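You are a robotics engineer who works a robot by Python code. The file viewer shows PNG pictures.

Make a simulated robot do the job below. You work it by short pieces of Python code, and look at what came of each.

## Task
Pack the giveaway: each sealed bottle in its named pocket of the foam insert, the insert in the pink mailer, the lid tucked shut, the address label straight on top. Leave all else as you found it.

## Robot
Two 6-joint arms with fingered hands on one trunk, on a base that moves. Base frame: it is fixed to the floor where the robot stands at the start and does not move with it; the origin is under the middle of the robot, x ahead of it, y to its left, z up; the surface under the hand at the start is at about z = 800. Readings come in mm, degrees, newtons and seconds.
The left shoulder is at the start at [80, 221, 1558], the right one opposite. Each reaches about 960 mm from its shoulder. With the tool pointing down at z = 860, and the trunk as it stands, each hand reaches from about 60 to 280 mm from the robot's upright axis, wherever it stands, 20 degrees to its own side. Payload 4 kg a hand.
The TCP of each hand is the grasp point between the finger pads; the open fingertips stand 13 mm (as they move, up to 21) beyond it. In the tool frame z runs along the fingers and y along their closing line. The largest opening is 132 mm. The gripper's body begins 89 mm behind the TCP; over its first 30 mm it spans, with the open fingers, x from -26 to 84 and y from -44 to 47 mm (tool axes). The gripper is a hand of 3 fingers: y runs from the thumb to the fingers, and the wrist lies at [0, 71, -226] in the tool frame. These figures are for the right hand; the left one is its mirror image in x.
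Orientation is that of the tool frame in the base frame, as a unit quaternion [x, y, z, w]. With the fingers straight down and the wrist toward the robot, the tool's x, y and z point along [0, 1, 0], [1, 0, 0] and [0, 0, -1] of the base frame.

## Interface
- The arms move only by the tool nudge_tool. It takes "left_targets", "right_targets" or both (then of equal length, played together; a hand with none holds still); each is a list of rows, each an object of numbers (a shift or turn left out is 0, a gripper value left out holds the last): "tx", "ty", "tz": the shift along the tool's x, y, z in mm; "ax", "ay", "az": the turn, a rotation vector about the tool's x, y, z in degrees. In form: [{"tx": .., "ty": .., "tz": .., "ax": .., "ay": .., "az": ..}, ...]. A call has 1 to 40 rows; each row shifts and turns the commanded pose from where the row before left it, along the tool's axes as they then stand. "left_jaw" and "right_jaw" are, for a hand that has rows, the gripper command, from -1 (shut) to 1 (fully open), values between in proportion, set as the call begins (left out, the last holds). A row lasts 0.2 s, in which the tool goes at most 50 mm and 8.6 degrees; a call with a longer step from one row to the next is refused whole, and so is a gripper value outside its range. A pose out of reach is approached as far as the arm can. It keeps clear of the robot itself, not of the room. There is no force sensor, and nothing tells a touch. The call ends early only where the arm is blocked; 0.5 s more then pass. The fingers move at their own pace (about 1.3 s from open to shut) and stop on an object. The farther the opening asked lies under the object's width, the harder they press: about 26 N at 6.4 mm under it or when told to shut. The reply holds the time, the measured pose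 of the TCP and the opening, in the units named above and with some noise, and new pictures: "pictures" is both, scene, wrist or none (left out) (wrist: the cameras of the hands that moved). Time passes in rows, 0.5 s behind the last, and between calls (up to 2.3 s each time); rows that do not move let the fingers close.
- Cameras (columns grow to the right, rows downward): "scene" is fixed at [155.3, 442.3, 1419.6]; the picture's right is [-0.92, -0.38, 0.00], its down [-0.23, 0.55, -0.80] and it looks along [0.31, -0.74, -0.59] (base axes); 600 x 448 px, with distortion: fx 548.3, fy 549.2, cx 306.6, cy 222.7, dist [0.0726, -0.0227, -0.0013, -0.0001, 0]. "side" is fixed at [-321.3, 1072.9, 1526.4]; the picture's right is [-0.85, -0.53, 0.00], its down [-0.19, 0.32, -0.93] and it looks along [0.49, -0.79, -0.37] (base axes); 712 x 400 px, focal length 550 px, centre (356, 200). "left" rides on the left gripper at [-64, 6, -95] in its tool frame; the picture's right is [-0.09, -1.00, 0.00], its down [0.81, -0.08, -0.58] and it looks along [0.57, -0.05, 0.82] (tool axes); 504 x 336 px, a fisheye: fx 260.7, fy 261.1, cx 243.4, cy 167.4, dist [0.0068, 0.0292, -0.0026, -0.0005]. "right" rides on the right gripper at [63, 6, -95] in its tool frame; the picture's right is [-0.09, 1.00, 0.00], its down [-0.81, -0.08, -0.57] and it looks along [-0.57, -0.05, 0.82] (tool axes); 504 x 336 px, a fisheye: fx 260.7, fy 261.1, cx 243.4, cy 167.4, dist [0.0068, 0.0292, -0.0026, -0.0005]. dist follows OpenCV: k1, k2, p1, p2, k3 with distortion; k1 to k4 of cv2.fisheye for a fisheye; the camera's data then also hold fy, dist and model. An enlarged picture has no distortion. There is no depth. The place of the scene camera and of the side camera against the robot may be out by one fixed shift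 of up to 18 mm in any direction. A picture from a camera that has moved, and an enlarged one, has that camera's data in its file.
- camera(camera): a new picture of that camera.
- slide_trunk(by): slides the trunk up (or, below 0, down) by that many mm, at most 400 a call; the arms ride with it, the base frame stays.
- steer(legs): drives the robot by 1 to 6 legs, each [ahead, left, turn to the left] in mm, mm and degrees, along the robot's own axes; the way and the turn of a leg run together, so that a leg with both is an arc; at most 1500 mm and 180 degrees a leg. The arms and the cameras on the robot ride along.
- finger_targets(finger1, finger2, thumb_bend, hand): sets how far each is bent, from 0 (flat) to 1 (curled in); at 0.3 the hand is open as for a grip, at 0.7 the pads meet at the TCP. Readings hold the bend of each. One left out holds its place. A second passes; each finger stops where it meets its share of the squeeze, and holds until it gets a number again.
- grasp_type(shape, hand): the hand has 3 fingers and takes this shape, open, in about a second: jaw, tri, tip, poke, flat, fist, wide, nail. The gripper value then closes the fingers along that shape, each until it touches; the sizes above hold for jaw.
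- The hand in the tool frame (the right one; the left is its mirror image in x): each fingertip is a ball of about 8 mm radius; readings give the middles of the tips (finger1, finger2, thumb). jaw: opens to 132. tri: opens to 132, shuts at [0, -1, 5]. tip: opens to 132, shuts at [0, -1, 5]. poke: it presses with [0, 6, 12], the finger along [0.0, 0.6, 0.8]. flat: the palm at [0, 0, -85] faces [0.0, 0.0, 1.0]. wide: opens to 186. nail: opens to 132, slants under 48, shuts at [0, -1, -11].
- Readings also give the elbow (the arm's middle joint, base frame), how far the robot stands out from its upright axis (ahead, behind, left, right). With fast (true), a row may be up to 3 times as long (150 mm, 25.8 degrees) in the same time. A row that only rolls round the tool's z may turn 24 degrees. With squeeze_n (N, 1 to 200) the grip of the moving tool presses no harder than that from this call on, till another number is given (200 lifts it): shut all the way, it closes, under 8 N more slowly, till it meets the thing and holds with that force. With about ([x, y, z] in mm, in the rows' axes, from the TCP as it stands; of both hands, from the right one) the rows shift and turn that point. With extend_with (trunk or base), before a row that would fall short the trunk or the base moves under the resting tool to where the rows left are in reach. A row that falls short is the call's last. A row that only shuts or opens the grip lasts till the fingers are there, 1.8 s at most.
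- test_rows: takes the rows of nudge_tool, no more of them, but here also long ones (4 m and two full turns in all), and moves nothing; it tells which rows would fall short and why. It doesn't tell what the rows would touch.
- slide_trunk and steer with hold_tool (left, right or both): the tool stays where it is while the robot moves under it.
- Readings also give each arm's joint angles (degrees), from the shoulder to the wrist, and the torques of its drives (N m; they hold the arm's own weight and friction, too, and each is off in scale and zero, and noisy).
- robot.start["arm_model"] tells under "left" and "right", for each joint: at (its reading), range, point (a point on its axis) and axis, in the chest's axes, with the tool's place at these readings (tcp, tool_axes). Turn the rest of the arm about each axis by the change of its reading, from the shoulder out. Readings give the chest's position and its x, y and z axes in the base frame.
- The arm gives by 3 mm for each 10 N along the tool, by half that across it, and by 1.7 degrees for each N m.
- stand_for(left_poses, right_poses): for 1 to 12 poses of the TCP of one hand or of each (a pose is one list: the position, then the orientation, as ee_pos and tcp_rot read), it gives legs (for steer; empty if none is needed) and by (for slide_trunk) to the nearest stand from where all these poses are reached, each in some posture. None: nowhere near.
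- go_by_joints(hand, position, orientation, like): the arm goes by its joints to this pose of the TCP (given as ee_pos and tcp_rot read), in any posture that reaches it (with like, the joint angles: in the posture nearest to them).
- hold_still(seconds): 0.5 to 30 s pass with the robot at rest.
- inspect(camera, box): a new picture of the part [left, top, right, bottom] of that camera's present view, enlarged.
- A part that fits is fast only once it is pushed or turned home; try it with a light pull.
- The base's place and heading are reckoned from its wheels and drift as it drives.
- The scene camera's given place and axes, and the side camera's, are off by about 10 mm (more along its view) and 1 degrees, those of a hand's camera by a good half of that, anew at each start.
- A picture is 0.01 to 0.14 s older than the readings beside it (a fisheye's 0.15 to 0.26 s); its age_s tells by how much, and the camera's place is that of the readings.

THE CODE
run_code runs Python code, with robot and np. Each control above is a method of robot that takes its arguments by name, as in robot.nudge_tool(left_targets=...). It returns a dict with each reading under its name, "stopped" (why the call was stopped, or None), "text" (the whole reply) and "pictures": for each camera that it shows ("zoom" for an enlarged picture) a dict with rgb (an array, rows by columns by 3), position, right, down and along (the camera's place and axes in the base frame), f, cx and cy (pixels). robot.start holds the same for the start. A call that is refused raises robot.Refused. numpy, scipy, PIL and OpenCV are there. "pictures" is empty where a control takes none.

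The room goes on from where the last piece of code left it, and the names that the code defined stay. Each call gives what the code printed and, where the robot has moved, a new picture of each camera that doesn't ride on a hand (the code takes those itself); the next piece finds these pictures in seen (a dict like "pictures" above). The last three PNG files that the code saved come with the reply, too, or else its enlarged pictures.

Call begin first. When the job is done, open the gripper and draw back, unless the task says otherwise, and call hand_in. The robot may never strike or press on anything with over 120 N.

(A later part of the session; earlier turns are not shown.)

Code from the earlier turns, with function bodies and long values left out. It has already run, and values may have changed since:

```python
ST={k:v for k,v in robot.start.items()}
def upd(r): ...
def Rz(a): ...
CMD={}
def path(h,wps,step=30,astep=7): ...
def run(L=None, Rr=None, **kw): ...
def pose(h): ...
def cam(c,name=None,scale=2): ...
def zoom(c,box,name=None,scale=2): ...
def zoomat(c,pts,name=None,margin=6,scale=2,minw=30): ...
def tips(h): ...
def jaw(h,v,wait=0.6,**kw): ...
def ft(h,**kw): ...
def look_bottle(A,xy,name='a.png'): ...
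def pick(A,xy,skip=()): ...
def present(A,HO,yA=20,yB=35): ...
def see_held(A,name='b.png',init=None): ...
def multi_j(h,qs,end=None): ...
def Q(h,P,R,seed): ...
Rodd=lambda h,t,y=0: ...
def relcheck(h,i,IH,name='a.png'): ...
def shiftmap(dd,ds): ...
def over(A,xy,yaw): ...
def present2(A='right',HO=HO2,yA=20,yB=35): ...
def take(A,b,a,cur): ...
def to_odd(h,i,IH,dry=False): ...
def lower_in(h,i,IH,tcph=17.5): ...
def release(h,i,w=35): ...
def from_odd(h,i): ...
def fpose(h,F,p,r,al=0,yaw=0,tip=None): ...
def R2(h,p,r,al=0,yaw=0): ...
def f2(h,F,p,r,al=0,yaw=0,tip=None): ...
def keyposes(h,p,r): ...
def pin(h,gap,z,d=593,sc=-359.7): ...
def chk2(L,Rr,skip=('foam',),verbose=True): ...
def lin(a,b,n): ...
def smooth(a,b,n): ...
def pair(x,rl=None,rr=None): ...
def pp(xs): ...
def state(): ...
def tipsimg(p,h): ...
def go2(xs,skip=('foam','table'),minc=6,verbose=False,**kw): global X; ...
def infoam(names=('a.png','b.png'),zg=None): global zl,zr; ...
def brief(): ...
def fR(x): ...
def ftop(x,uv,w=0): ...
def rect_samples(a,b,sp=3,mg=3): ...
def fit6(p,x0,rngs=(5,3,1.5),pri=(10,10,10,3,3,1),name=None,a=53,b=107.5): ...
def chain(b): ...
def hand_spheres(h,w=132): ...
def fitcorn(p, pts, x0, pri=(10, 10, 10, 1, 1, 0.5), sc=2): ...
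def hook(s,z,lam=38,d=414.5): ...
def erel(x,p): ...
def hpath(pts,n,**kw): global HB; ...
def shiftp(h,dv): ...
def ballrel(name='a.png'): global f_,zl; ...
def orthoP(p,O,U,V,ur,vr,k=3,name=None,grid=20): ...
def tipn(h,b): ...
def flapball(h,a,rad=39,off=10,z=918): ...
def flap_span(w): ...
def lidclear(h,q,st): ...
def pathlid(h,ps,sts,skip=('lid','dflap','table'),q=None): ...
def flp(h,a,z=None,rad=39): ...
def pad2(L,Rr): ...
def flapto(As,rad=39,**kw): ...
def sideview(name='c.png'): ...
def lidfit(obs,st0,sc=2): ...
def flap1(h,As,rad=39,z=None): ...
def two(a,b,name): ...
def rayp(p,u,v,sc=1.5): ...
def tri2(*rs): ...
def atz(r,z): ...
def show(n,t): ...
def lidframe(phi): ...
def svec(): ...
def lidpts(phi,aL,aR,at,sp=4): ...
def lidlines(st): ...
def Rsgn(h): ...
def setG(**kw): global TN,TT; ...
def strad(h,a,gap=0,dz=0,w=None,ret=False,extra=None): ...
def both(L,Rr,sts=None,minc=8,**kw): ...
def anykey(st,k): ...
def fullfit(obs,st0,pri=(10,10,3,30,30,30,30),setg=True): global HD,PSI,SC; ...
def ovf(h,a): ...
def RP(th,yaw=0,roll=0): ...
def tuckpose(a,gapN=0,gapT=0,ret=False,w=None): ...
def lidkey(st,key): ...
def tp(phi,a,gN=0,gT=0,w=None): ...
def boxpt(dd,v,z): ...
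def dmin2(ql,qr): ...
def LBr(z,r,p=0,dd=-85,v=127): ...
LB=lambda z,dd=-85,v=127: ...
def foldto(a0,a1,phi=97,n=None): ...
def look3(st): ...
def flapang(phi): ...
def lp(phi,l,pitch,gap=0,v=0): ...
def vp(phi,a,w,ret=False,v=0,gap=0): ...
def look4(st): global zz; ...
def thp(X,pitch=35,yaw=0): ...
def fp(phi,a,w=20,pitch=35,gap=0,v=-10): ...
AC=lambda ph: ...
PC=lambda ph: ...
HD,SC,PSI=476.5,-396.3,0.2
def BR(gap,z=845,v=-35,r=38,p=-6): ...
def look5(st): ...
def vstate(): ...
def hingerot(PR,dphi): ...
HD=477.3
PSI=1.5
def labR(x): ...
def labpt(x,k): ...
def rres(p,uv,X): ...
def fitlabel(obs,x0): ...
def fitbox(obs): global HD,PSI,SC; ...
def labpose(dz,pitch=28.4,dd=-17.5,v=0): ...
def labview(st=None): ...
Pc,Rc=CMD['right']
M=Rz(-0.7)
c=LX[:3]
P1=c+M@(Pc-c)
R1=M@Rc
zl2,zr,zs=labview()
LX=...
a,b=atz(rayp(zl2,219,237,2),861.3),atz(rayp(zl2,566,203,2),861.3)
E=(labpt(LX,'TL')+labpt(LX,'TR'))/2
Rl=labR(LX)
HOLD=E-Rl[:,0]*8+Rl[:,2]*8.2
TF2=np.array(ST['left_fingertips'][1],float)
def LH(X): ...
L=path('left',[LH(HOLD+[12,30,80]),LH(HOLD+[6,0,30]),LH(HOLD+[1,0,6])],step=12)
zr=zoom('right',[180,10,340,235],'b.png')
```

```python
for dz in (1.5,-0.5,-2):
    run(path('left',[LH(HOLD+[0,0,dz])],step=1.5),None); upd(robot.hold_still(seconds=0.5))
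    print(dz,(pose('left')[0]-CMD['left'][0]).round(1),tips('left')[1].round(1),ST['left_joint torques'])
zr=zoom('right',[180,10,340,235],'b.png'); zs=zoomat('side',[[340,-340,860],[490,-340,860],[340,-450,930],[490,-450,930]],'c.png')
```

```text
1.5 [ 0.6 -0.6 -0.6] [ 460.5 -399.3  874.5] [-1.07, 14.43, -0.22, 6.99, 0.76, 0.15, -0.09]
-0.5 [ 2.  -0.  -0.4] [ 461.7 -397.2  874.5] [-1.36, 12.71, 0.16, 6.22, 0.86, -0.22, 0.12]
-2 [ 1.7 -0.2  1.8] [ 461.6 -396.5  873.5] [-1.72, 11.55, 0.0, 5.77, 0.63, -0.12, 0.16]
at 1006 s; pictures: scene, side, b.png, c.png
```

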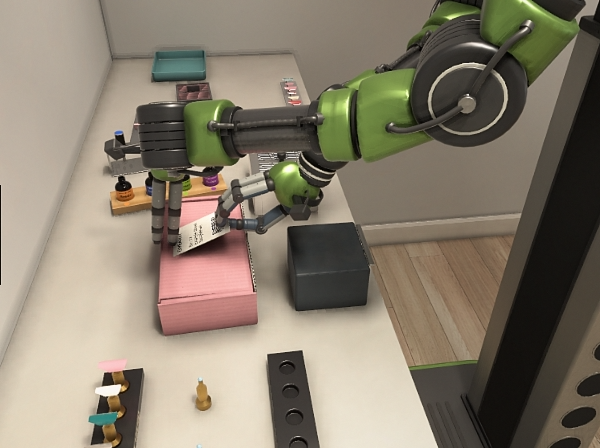

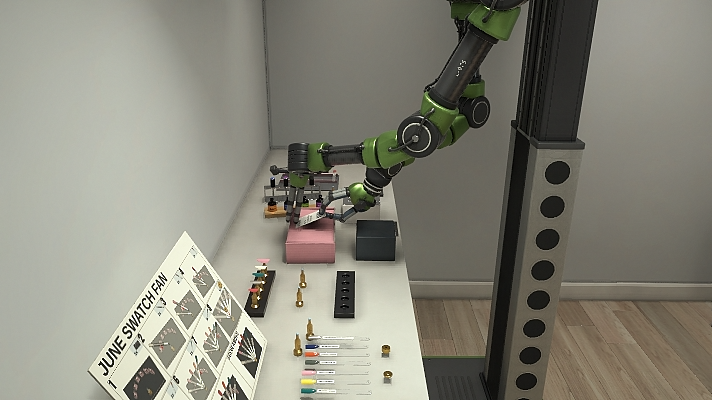

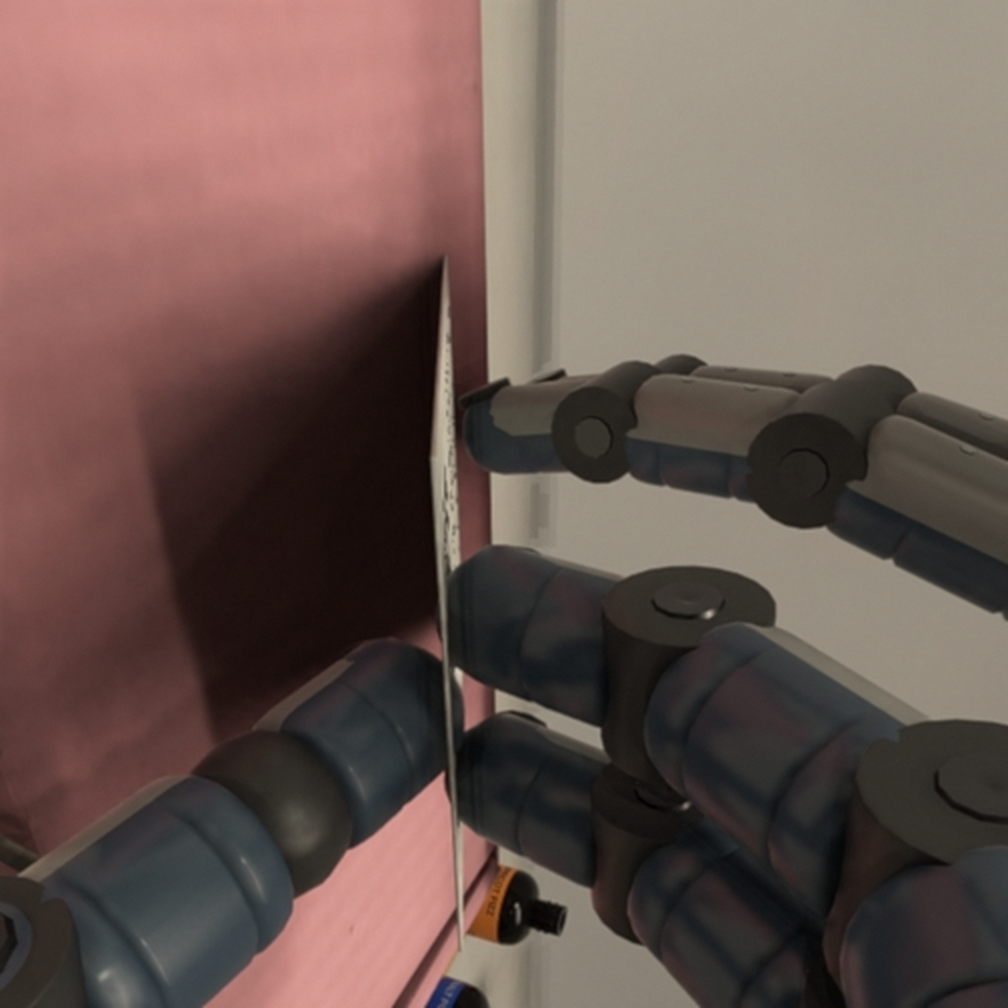

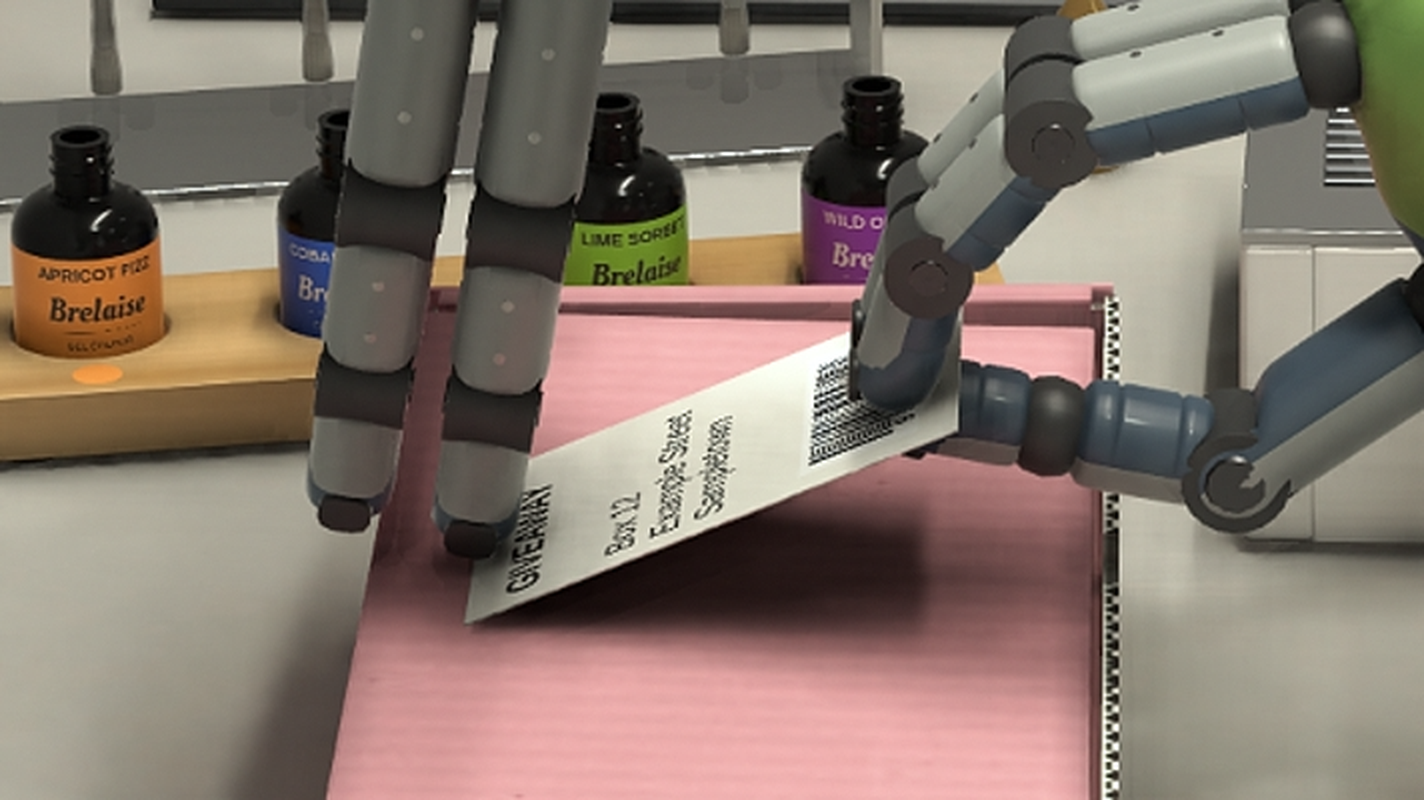

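```python
ft('right',finger1=0.6,finger2=0.6); upd(robot.hold_still(seconds=0.5)); state()
zr=zoom('right',[180,10,340,235],'b.png'); zs=zoomat('side',[[340,-340,860],[490,-340,860],[340,-450,930],[490,-450,930]],'c.png'); cam('left','a.png')
```

```text
{'finger1': 0.6, 'finger2': 0.6} [0.67, 0.67, 0.7] [[11.8, 13.8, 5.4], [-11.7, 12.2, 4.8], [0.6, -7.5, 4.0]]
left [0.3, 0.28, 0.24] [[485.4, -397.2, 876.0], [461.7, -395.0, 872.5], [466.9, -541.2, 936.5]] tq [-1.94, 14.39, -0.24, 6.88, 0.81, 0.16, -0.09]
right [0.65, 0.65, 0.7] [[390.8, -389.2, 911.6], [391.4, -413.7, 912.1], [380.4, -401.6, 890.7]] tq [0.99, 5.23, 0.26, 8.07, -0.45, 0.64, -0.12]
at 1008 s; pictures: scene, side, b.png, c.png, a.png
```

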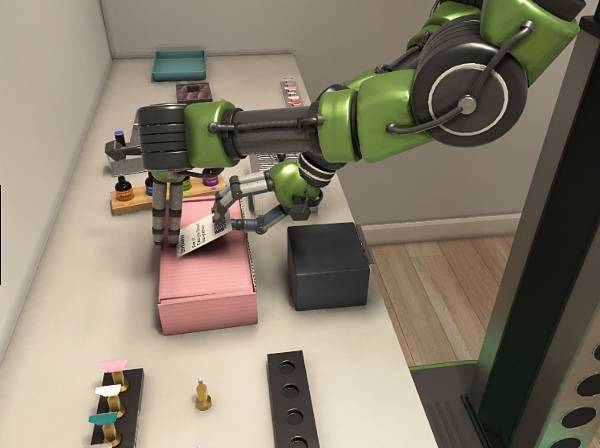

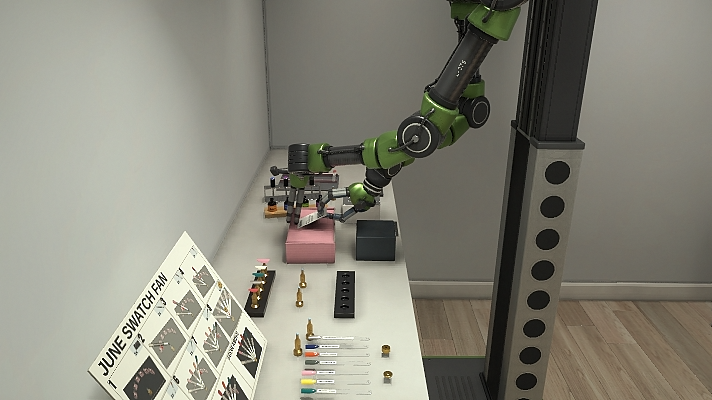

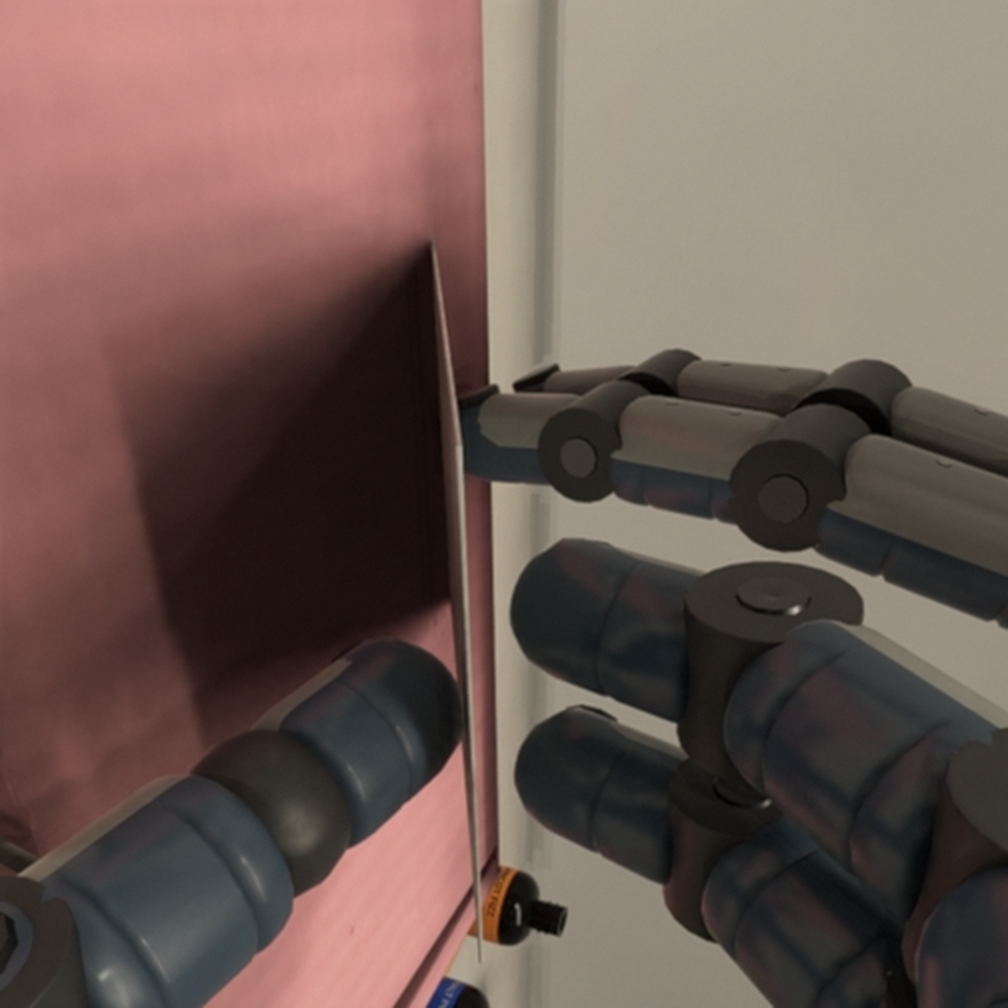

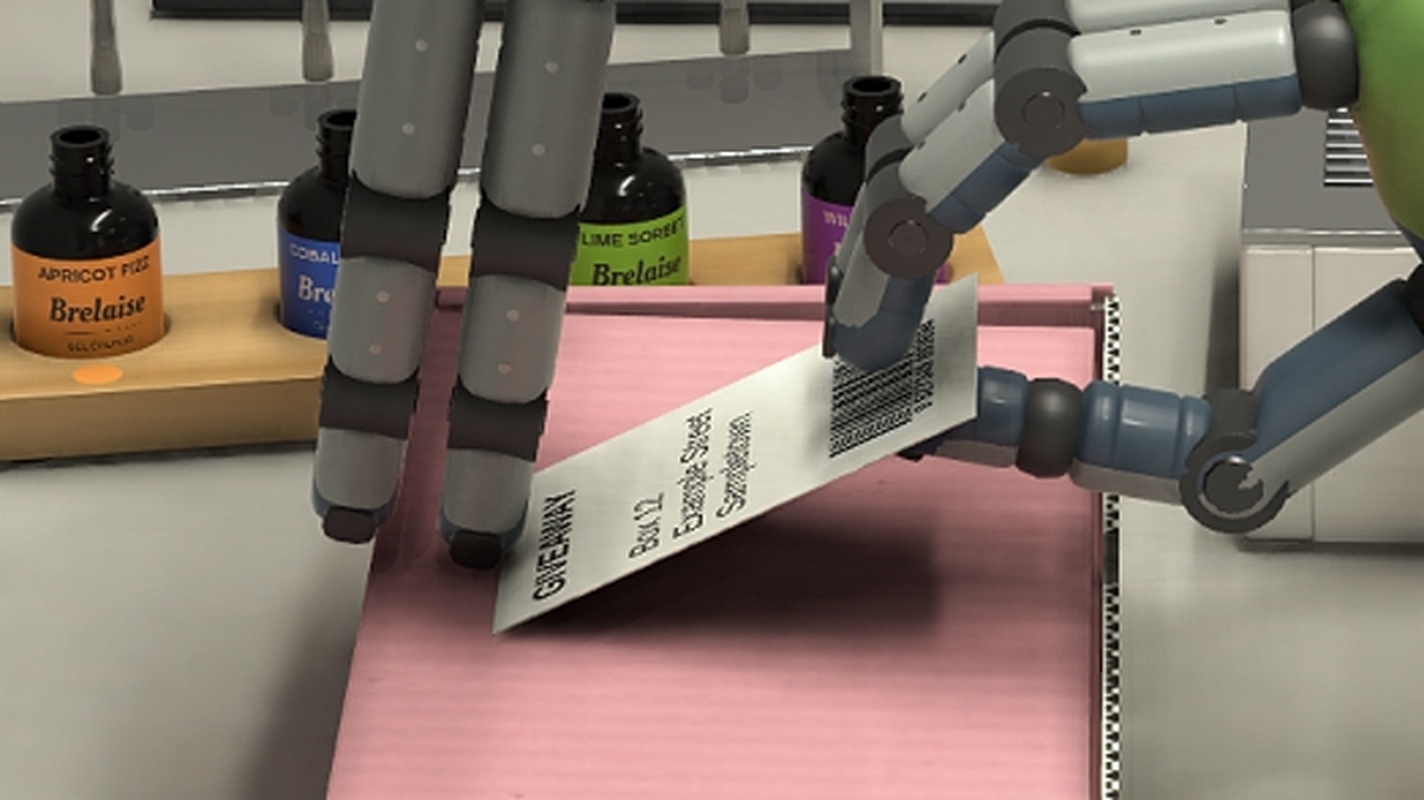

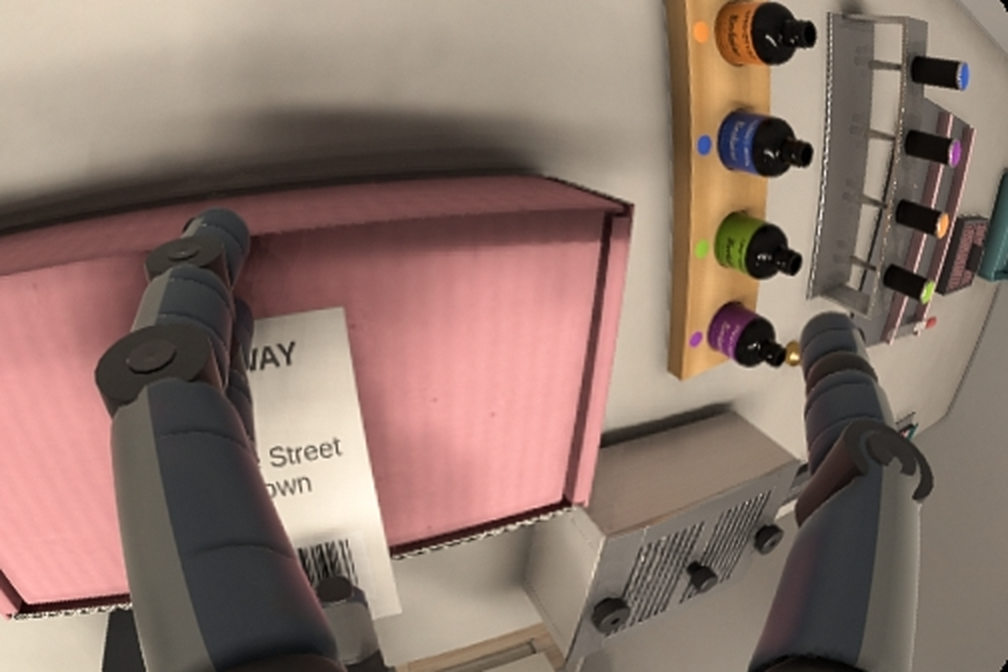

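```python
run(path('left',[LH(HOLD+[3,0,12])],step=4),None)
jaw('right',-1,wait=1.0,squeeze_n=5); print(ST['right_grip_width'],ST['right_fingertips'])
L=path('left',[LH(HOLD+[12,30,80]),(np.array([440,-250,1030.]),R2('left',15,25))],step=20)
both(L,None,skip=('box',))
ft('left',finger1=0.3,finger2=0.22,thumb_bend=0.35); upd(robot.hold_still(seconds=0.5)); print(ST['left_fingertips'])
zl2,zr,zs=labview()
```

```text
0.2 [[12.2, 10.3, 5.2], [-11.8, 9.0, 5.3], [0.0, -4.1, 3.5]]
{'finger1': 0.3, 'finger2': 0.22, 'thumb_bend': 0.35} [0.3, 0.22, 0.35] [[-11.7, 73.9, 6.6], [12.6, 81.9, 1.8], [-0.1, -66.6, 3.4]]
[[-11.7, 73.9, 6.6], [11.5, 83.0, 2.0], [-0.1, -66.6, 3.4]]
at 1017 s; pictures: scene, side, a.png, b.png, c.png
```

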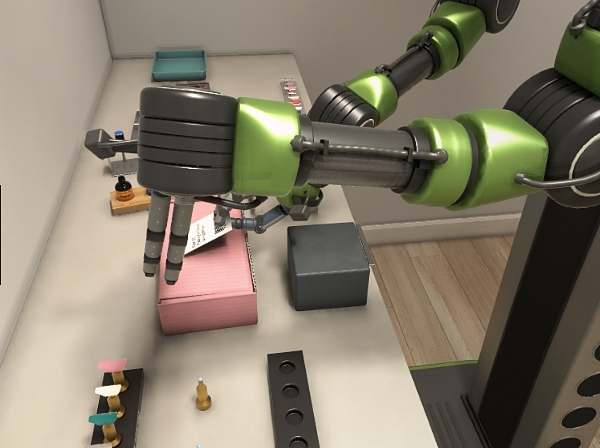

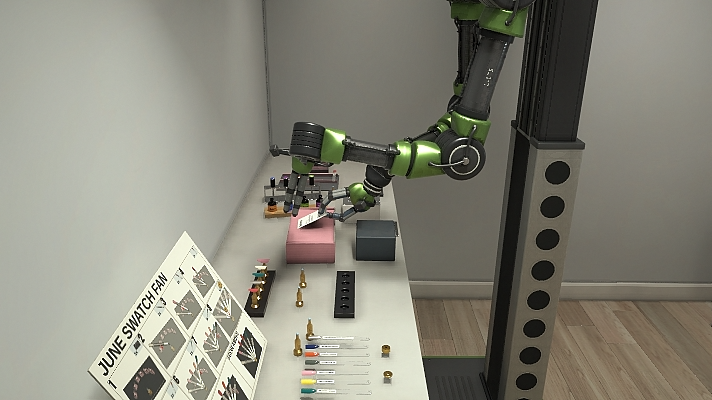

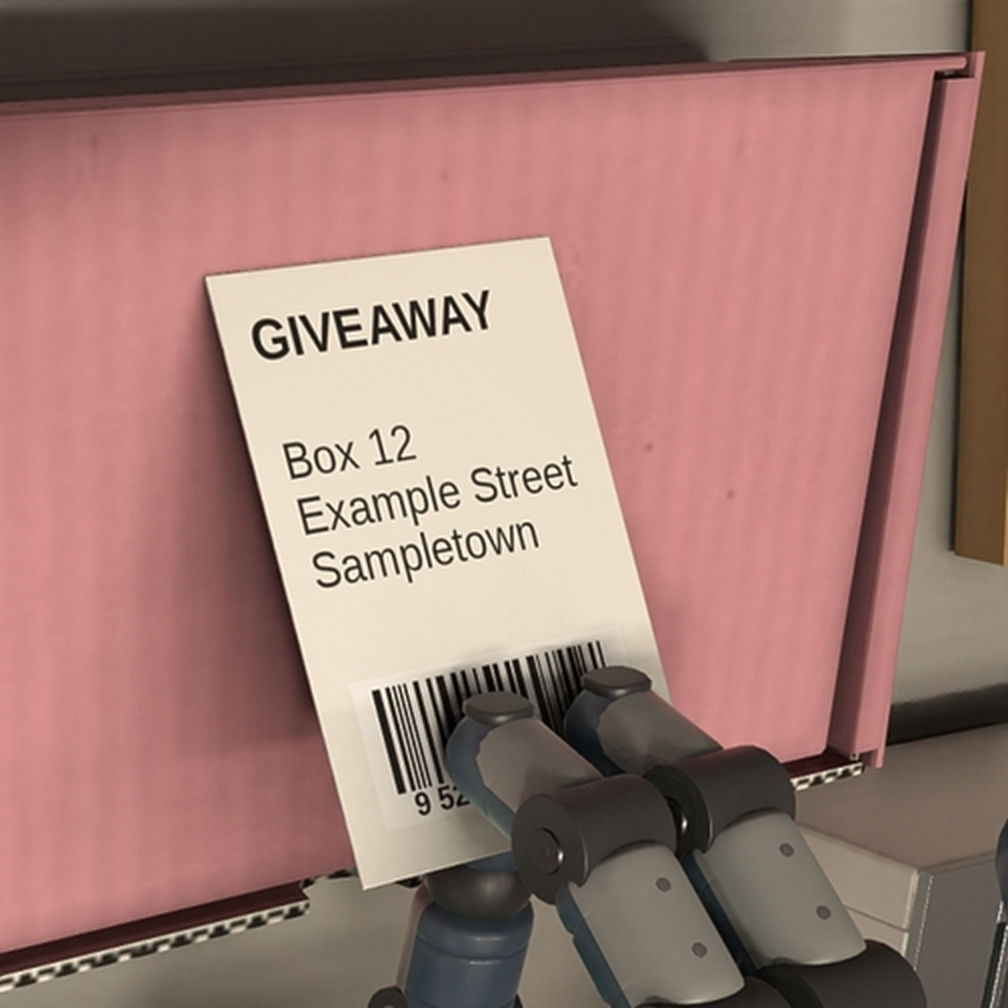

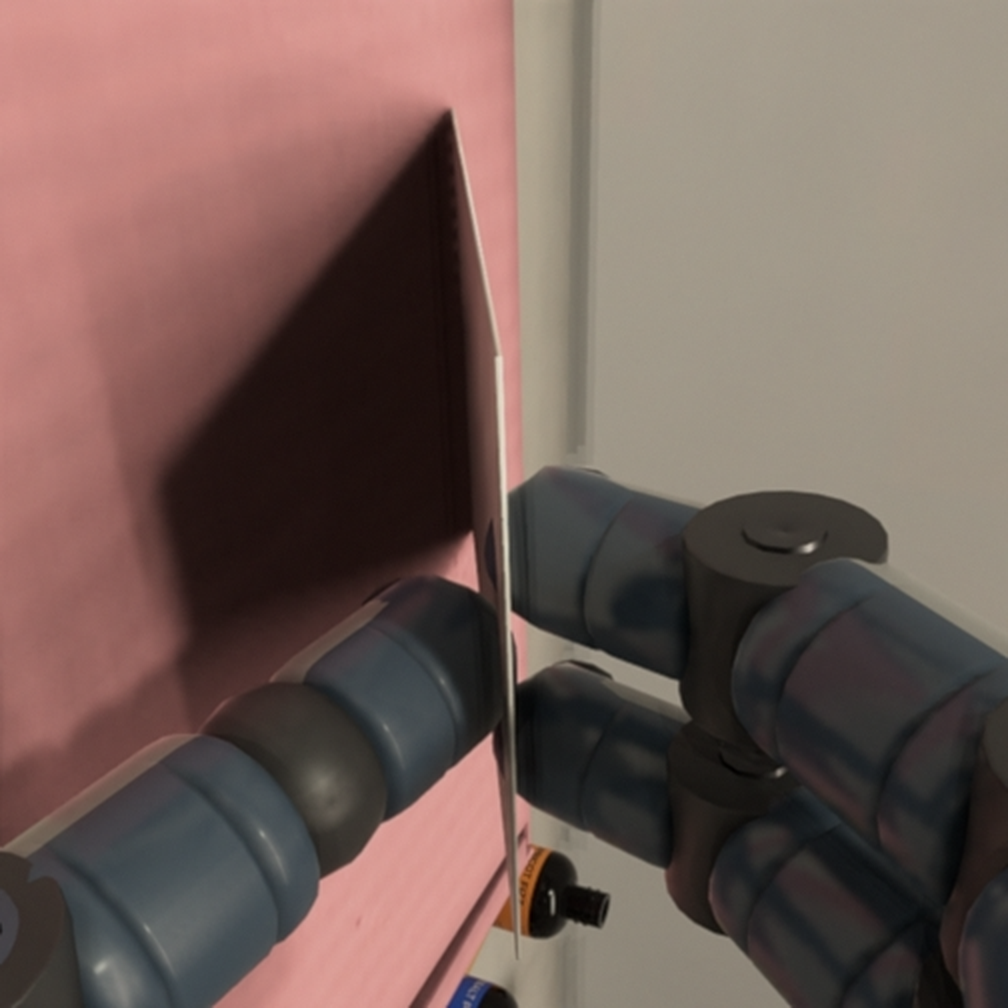

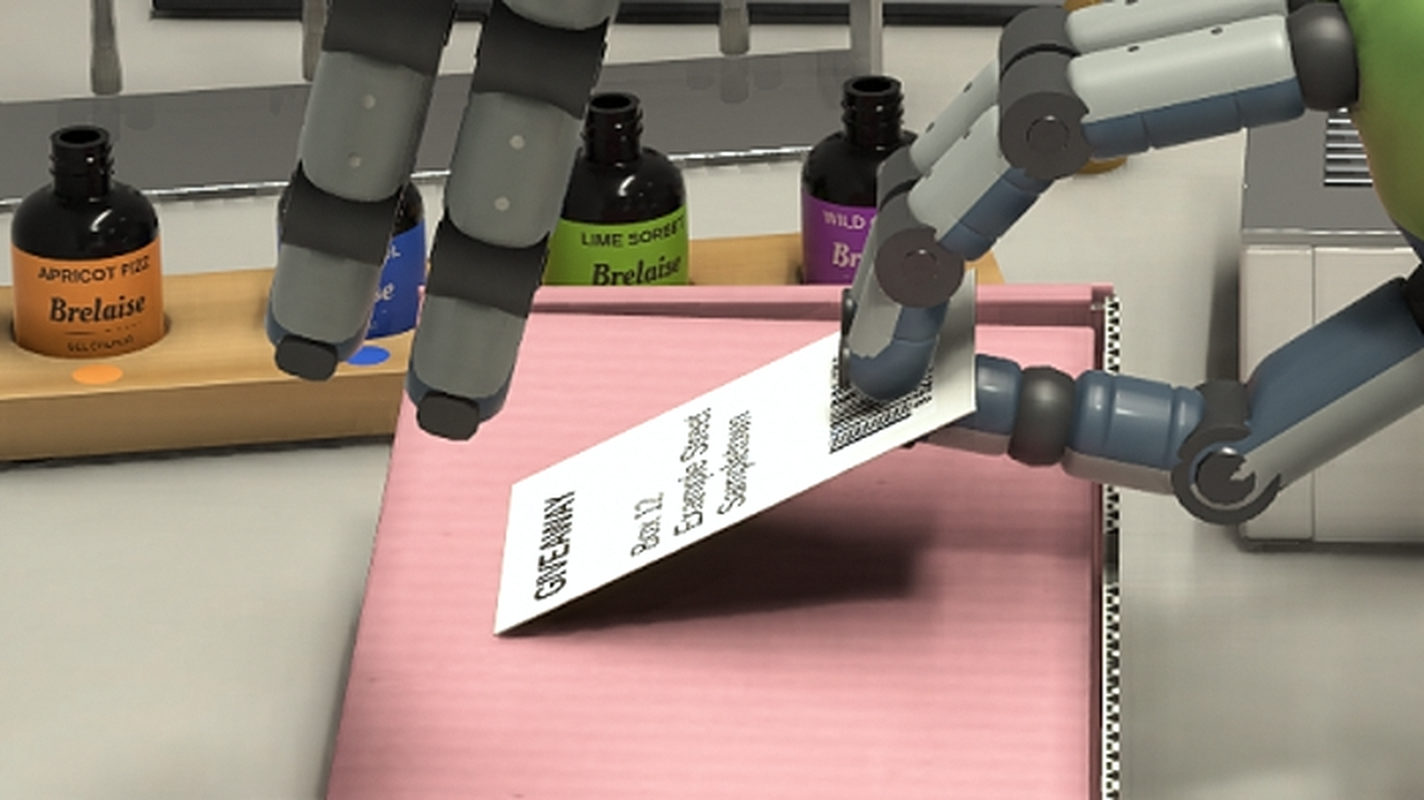

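```python
LX=fitlabel([(zl2,'TL',(205,276)),(zl2,'TR',(549,237)),(zl2,'BL',(363,889)),(zr,'TL',(451,109)),(zr,'BL',(498,356)),(zr,'BR',(517,959))],LX)
a,b=atz(rayp(zl2,205,276,2),862),atz(rayp(zl2,549,237,2),862); print(a,b,np.degrees(np.arctan2(b[0]-a[0],a[1]-b[1])))
a,b=atz(rayp(zl2,0,103,2),860),atz(rayp(zl2,985,51,2),860); print(a,b,np.degrees(np.arctan2(b[0]-a[0],a[1]-b[1])))
a,b=atz(rayp(zl2,0,984,2),860),atz(rayp(zl2,860,769,2),860); print(a,b,np.degrees(np.arctan2(b[0]-a[0],a[1]-b[1])))
E=(labpt(LX,'TL')+labpt(LX,'TR'))/2; print(Rz(-PSI)@(E-[HD,SC,0]), Rz(-PSI)@(LX[:3]-[HD,SC,0]))
```

```text
label [ 415.7 -398.1  883.1    2.4   26.5    0.2] res [0.1, -0.0, 0.0, -0.0, 0.0, 0.0, -0.1, -0.1, -0.0, -0.1, -0.0, 0.1]
{'TL': [456.8, -363.4, 861.9], 'TR': [459.5, -429.3, 861.8], 'BL': [371.9, -366.9, 904.4], 'BR': [374.6, -432.9, 904.2]}
[ 456.79 -363.17  862.  ] [ 459.48 -429.07  862.  ] 2.338418241855006
[ 481.52 -329.85  860.  ] [ 486.67 -527.2   860.  ] 1.4945005582825646
[ 346.44 -328.71  860.  ] [ 352.06 -525.39  860.  ] 1.6367422145312476
[-22.93   2.72 861.85] [-65.43   2.29 883.08]
at 1017 s; pictures: none, as the robot has not moved
```

```python
for b in (0.15,0.2,0.22,0.28,0.3):
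    c=chain(b); v=c[2]-c[1]; print(b,c.round(1).tolist(),round(np.degrees(np.arctan2(v[0],v[1])),1))
Pc,Rc=CMD['right']; M=Rz(-0.7); c=LX[:3]; P1=c+M@(Pc-c)+Rz(PSI)@np.array([7.5,-2.2,0]); R1=M@Rc
up=np.array([0,0,3.])
both(None,path('right',[(Pc+up,Rc),(P1+up,R1),(P1,R1)],step=1.5),sts=(0,93,93,90),skip=('box',))
zl2,zr,zs=labview()
```

```text
0.15 [[66.0, -52.0], [85.0, -23.0], [97.0, -8.0]] 38.7
0.2 [[66.0, -52.0], [85.0, -23.0], [97.0, -8.0]] 38.7
0.22 [[66.0, -52.0], [85.0, -23.0], [97.0, -8.0]] 38.7
0.28 [[62.2, -48.2], [73.8, -15.5], [79.7, 1.8]] 19.2
0.3 [[61.0, -47.0], [70.0, -13.0], [74.0, 5.0]] 12.5
right ik 0.0 q [-36. -12.   0.  91. -18. -59.  40.] {'box': (3, 9), 'tuck': (6, 9), 'panel': (7, 9), 'printer': (12, 0), 'fR': (102, 9), 'fL': (103, 9)}
at 1020 s; pictures: scene, side, a.png, b.png, c.png
```

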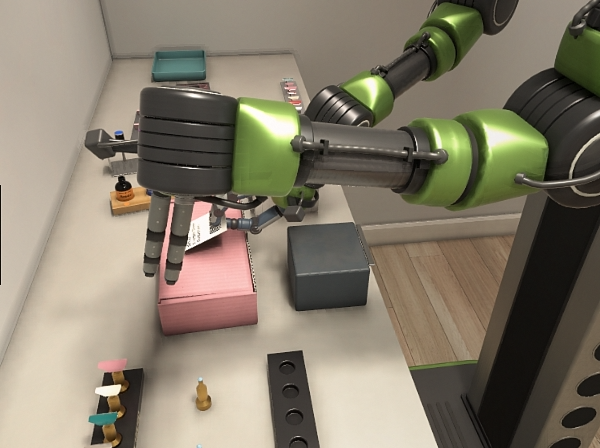

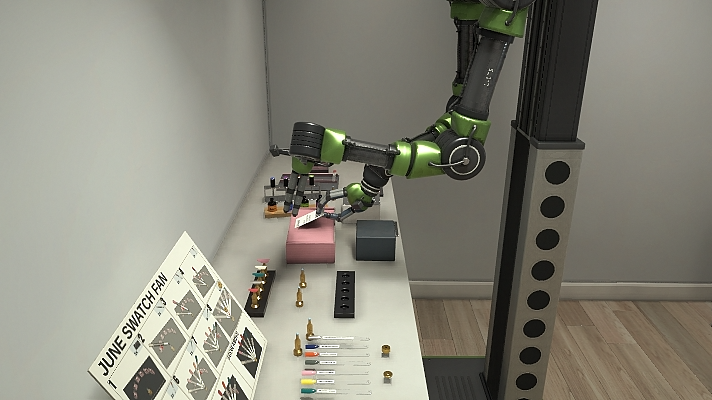

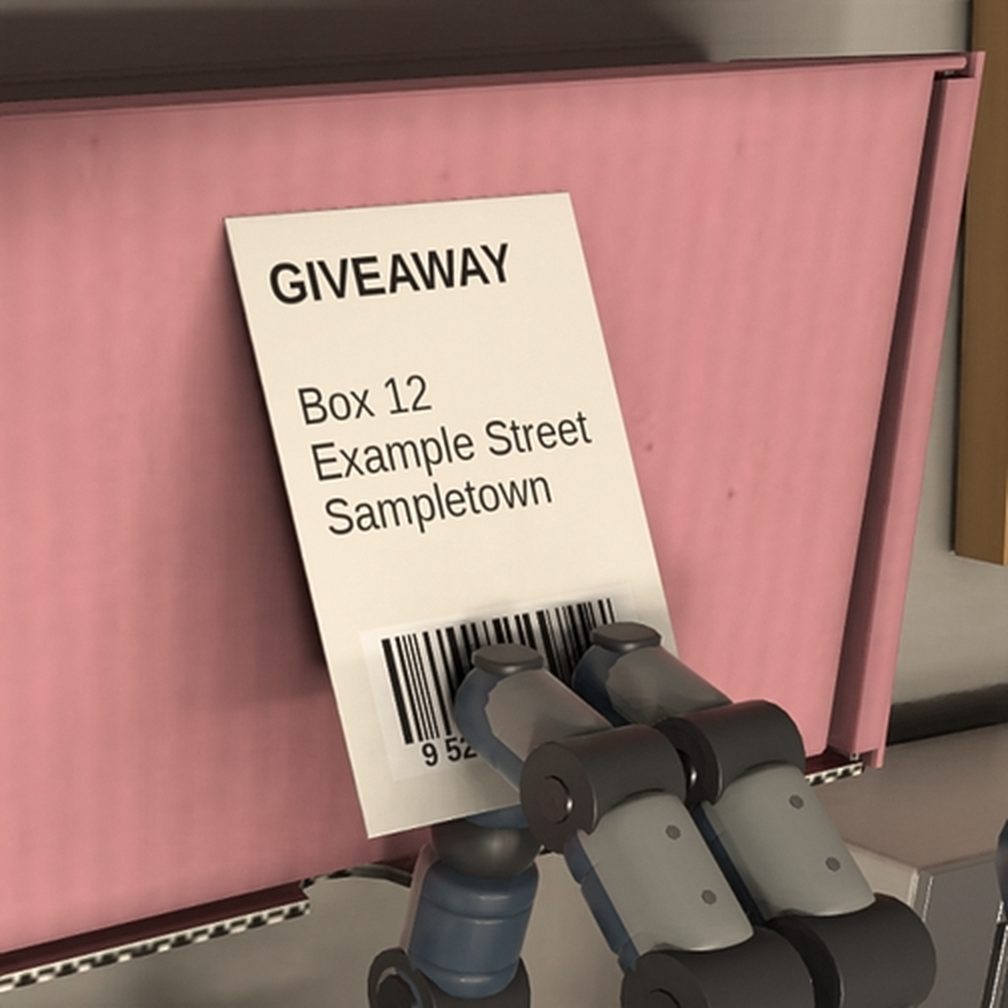

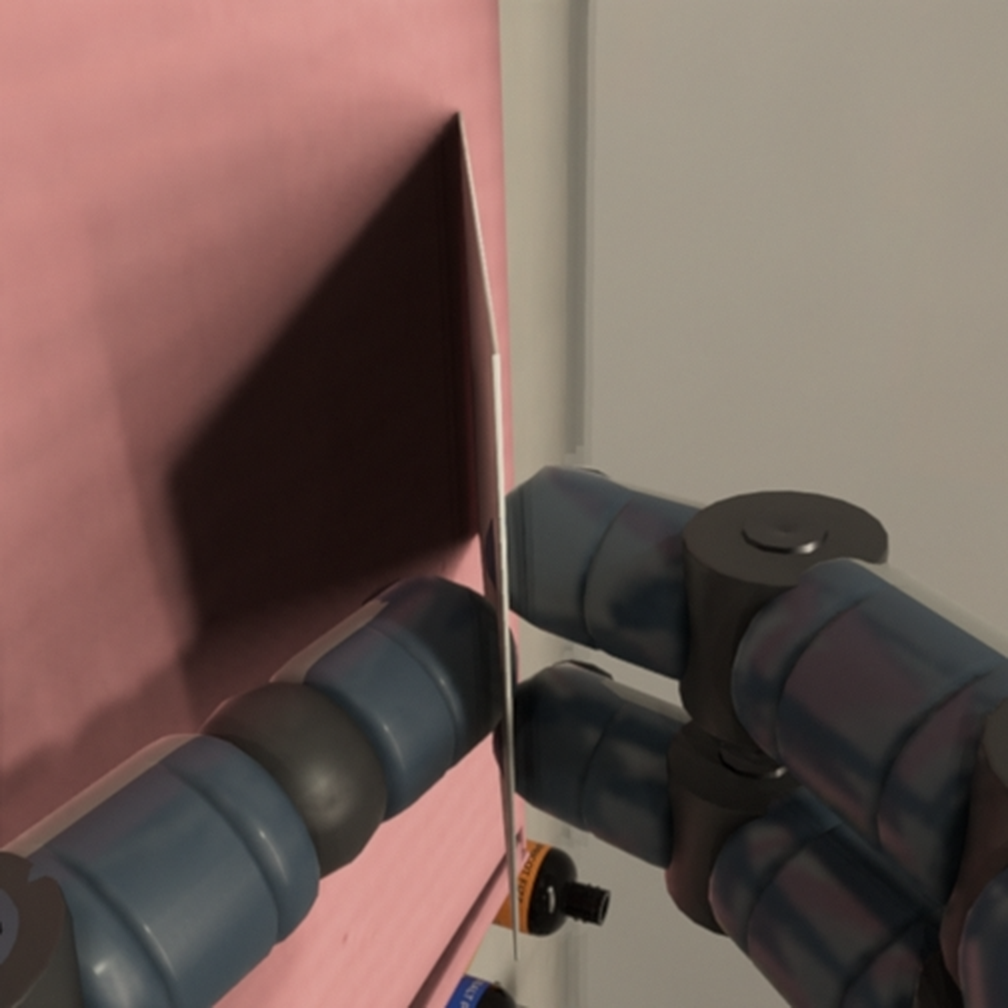

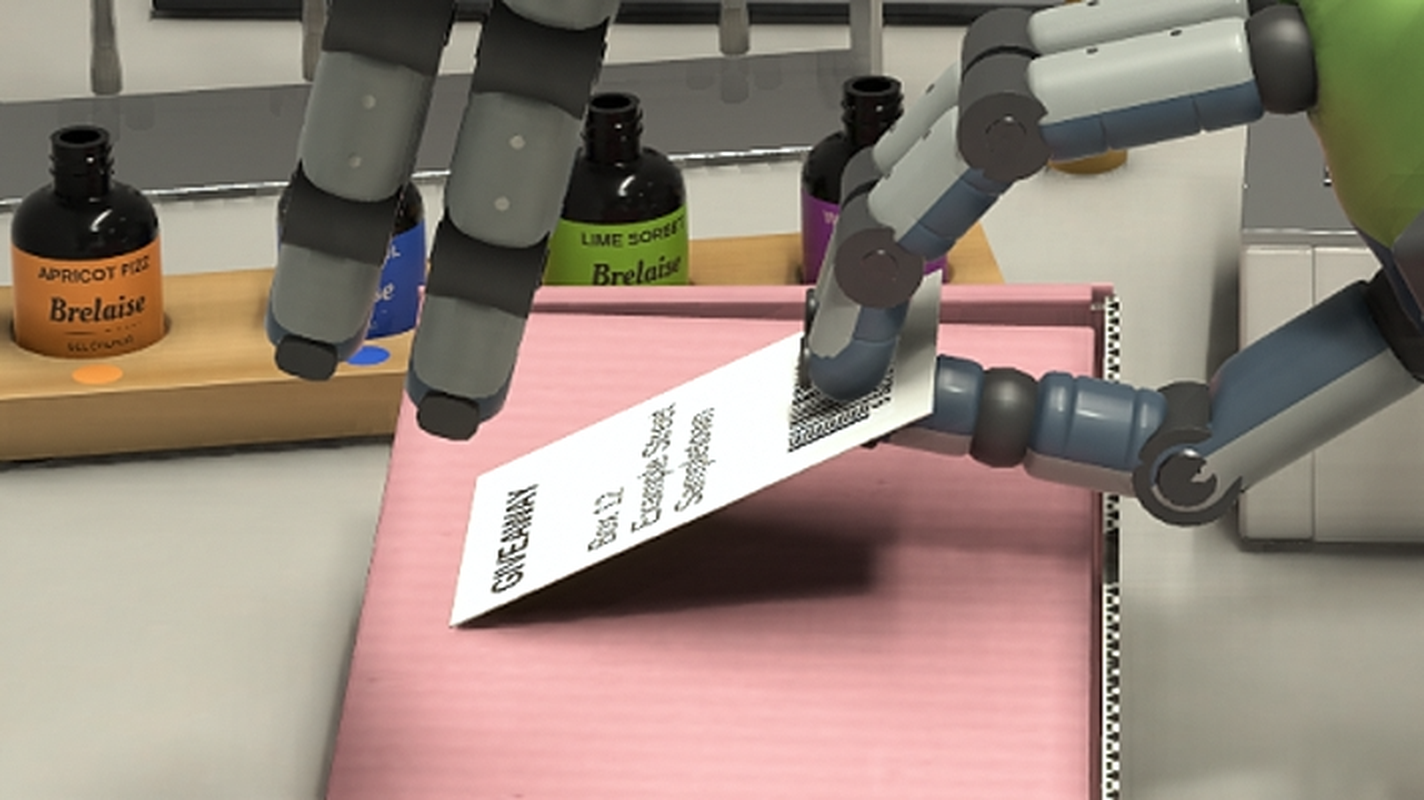

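```python
LX=fitlabel([(zl2,'TL',(224,218)),(zl2,'TR',(569,192)),(zl2,'BL',(369,838)),(zr,'TL',(459,112)),(zr,'BL',(496,354)),(zr,'BR',(515,959))],LX)
a,b=atz(rayp(zl2,224,218,2),862),atz(rayp(zl2,569,192,2),862); print(np.degrees(np.arctan2(b[0]-a[0],a[1]-b[1])))
E=(labpt(LX,'TL')+labpt(LX,'TR'))/2; Rl=labR(LX); print(Rz(-PSI)@(E-[HD,SC,0]))
ft('left',finger1=0.06,finger2=0.12,thumb_bend=0.33); upd(robot.hold_still(seconds=1.0)); print(ST['left_bend'],ST['left_fingertips'])
```

```text
label [ 423.  -399.6  882.9    1.    25.8   -0. ] res [-0.2, -0.2, -0.3, -0.1, -0.5, 0.0, 0.1, 0.2, 0.2, 0.2, 0.1, 0.6]
{'TL': [465.2, -365.8, 862.2], 'TR': [466.4, -431.8, 862.2], 'BL': [379.7, -367.4, 903.5], 'BR': [380.9, -433.4, 903.5]}
1.1722522938222122
[-15.41  -0.01 862.21]
{'finger1': 0.06, 'finger2': 0.12, 'thumb_bend': 0.33} [0.05, 0.12, 0.33] [[-11.7, 98.0, -9.0], [11.7, 91.3, -4.5], [0.3, -69.8, 4.6]]
[0.05, 0.12, 0.33] [[-11.7, 98.0, -9.0], [11.7, 91.3, -4.5], [0.3, -69.8, 4.6]]
at 1022 s; pictures: scene, side
```

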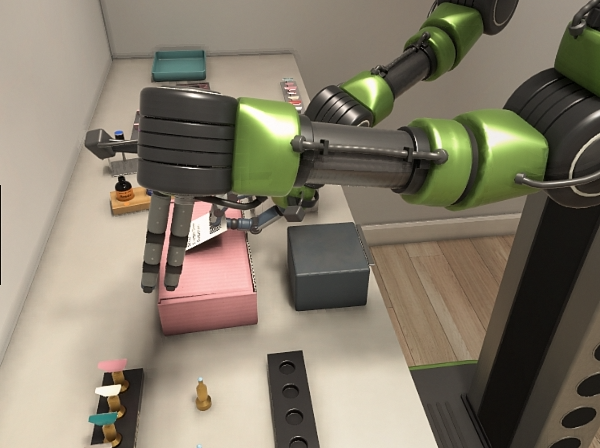

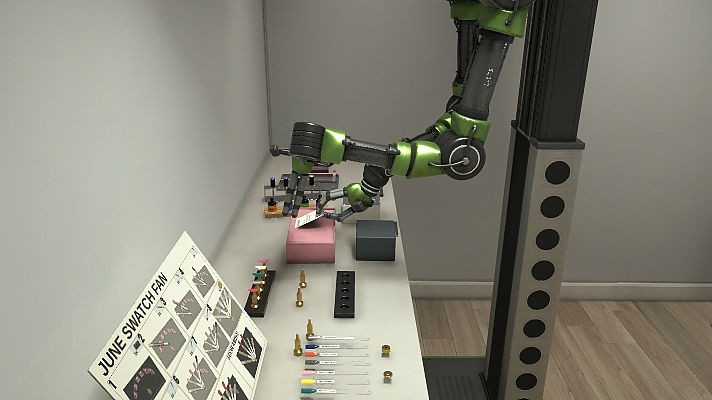

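```python
TF2=np.array(ST['left_fingertips'][1],float)
def LH(X): R=R2('left',4,8,0,PSI); return np.array(X,float)-R@TF2,R
HOLD=E-Rl[:,0]*11+Rl[:,2]*8.2; print(HOLD)
L=path('left',[LH(HOLD+[12,30,90]),LH(HOLD+[6,0,35]),LH(HOLD+[1,0,5])],step=12)
both(L,None,sts=(0,93,93,90),skip=('box',)); print(tips('left'))
for dz in (2,0,-1.5):
    run(path('left',[LH(HOLD+[0,0,dz])],step=1.5),None); upd(robot.hold_still(seconds=0.5))
    print(dz,(pose('left')[0]-CMD['left'][0]).round(1),tips('left')[1].round(1),ST['left_joint torques'])
cam('left','a.png'); zr=zoom('right',[180,10,340,235],'b.png'); zs=zoomat('side',[[340,-340,860],[490,-340,860],[340,-450,930],[490,-450,930]],'c.png')
```

```text
[ 459.44 -398.94  874.38]
left ik 0.0 q [-29.  31.   0.  42.  50. -54.  95.] {'box': (11, 27), 'panel': (12, 27), 'openb2': (40, 27), 'fR': (44, 27), 'openb': (54, 27), 'wood': (65, 27)}
[[ 483.86 -391.32  882.88]
 [ 461.02 -399.39  877.81]
 [ 477.16 -559.72  891.91]]
2 [ 0.1  0.6 -1. ] [ 459.1 -396.2  875.9] [-1.01, 16.89, -0.01, 7.15, 0.64, 0.21, -0.11]
0 [ 1.9 -1.1 -3. ] [ 460.3 -391.5  875.7] [-1.02, 17.59, 0.1, 7.69, 0.58, 0.27, -0.09]
-1.5 [ 1.4 -1.5 -2.4] [ 458.2 -390.5  875. ] [-1.57, 17.89, -0.24, 7.12, 0.52, 0.19, -0.08]
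at 1033 s; pictures: scene, side, a.png, b.png, c.png
```

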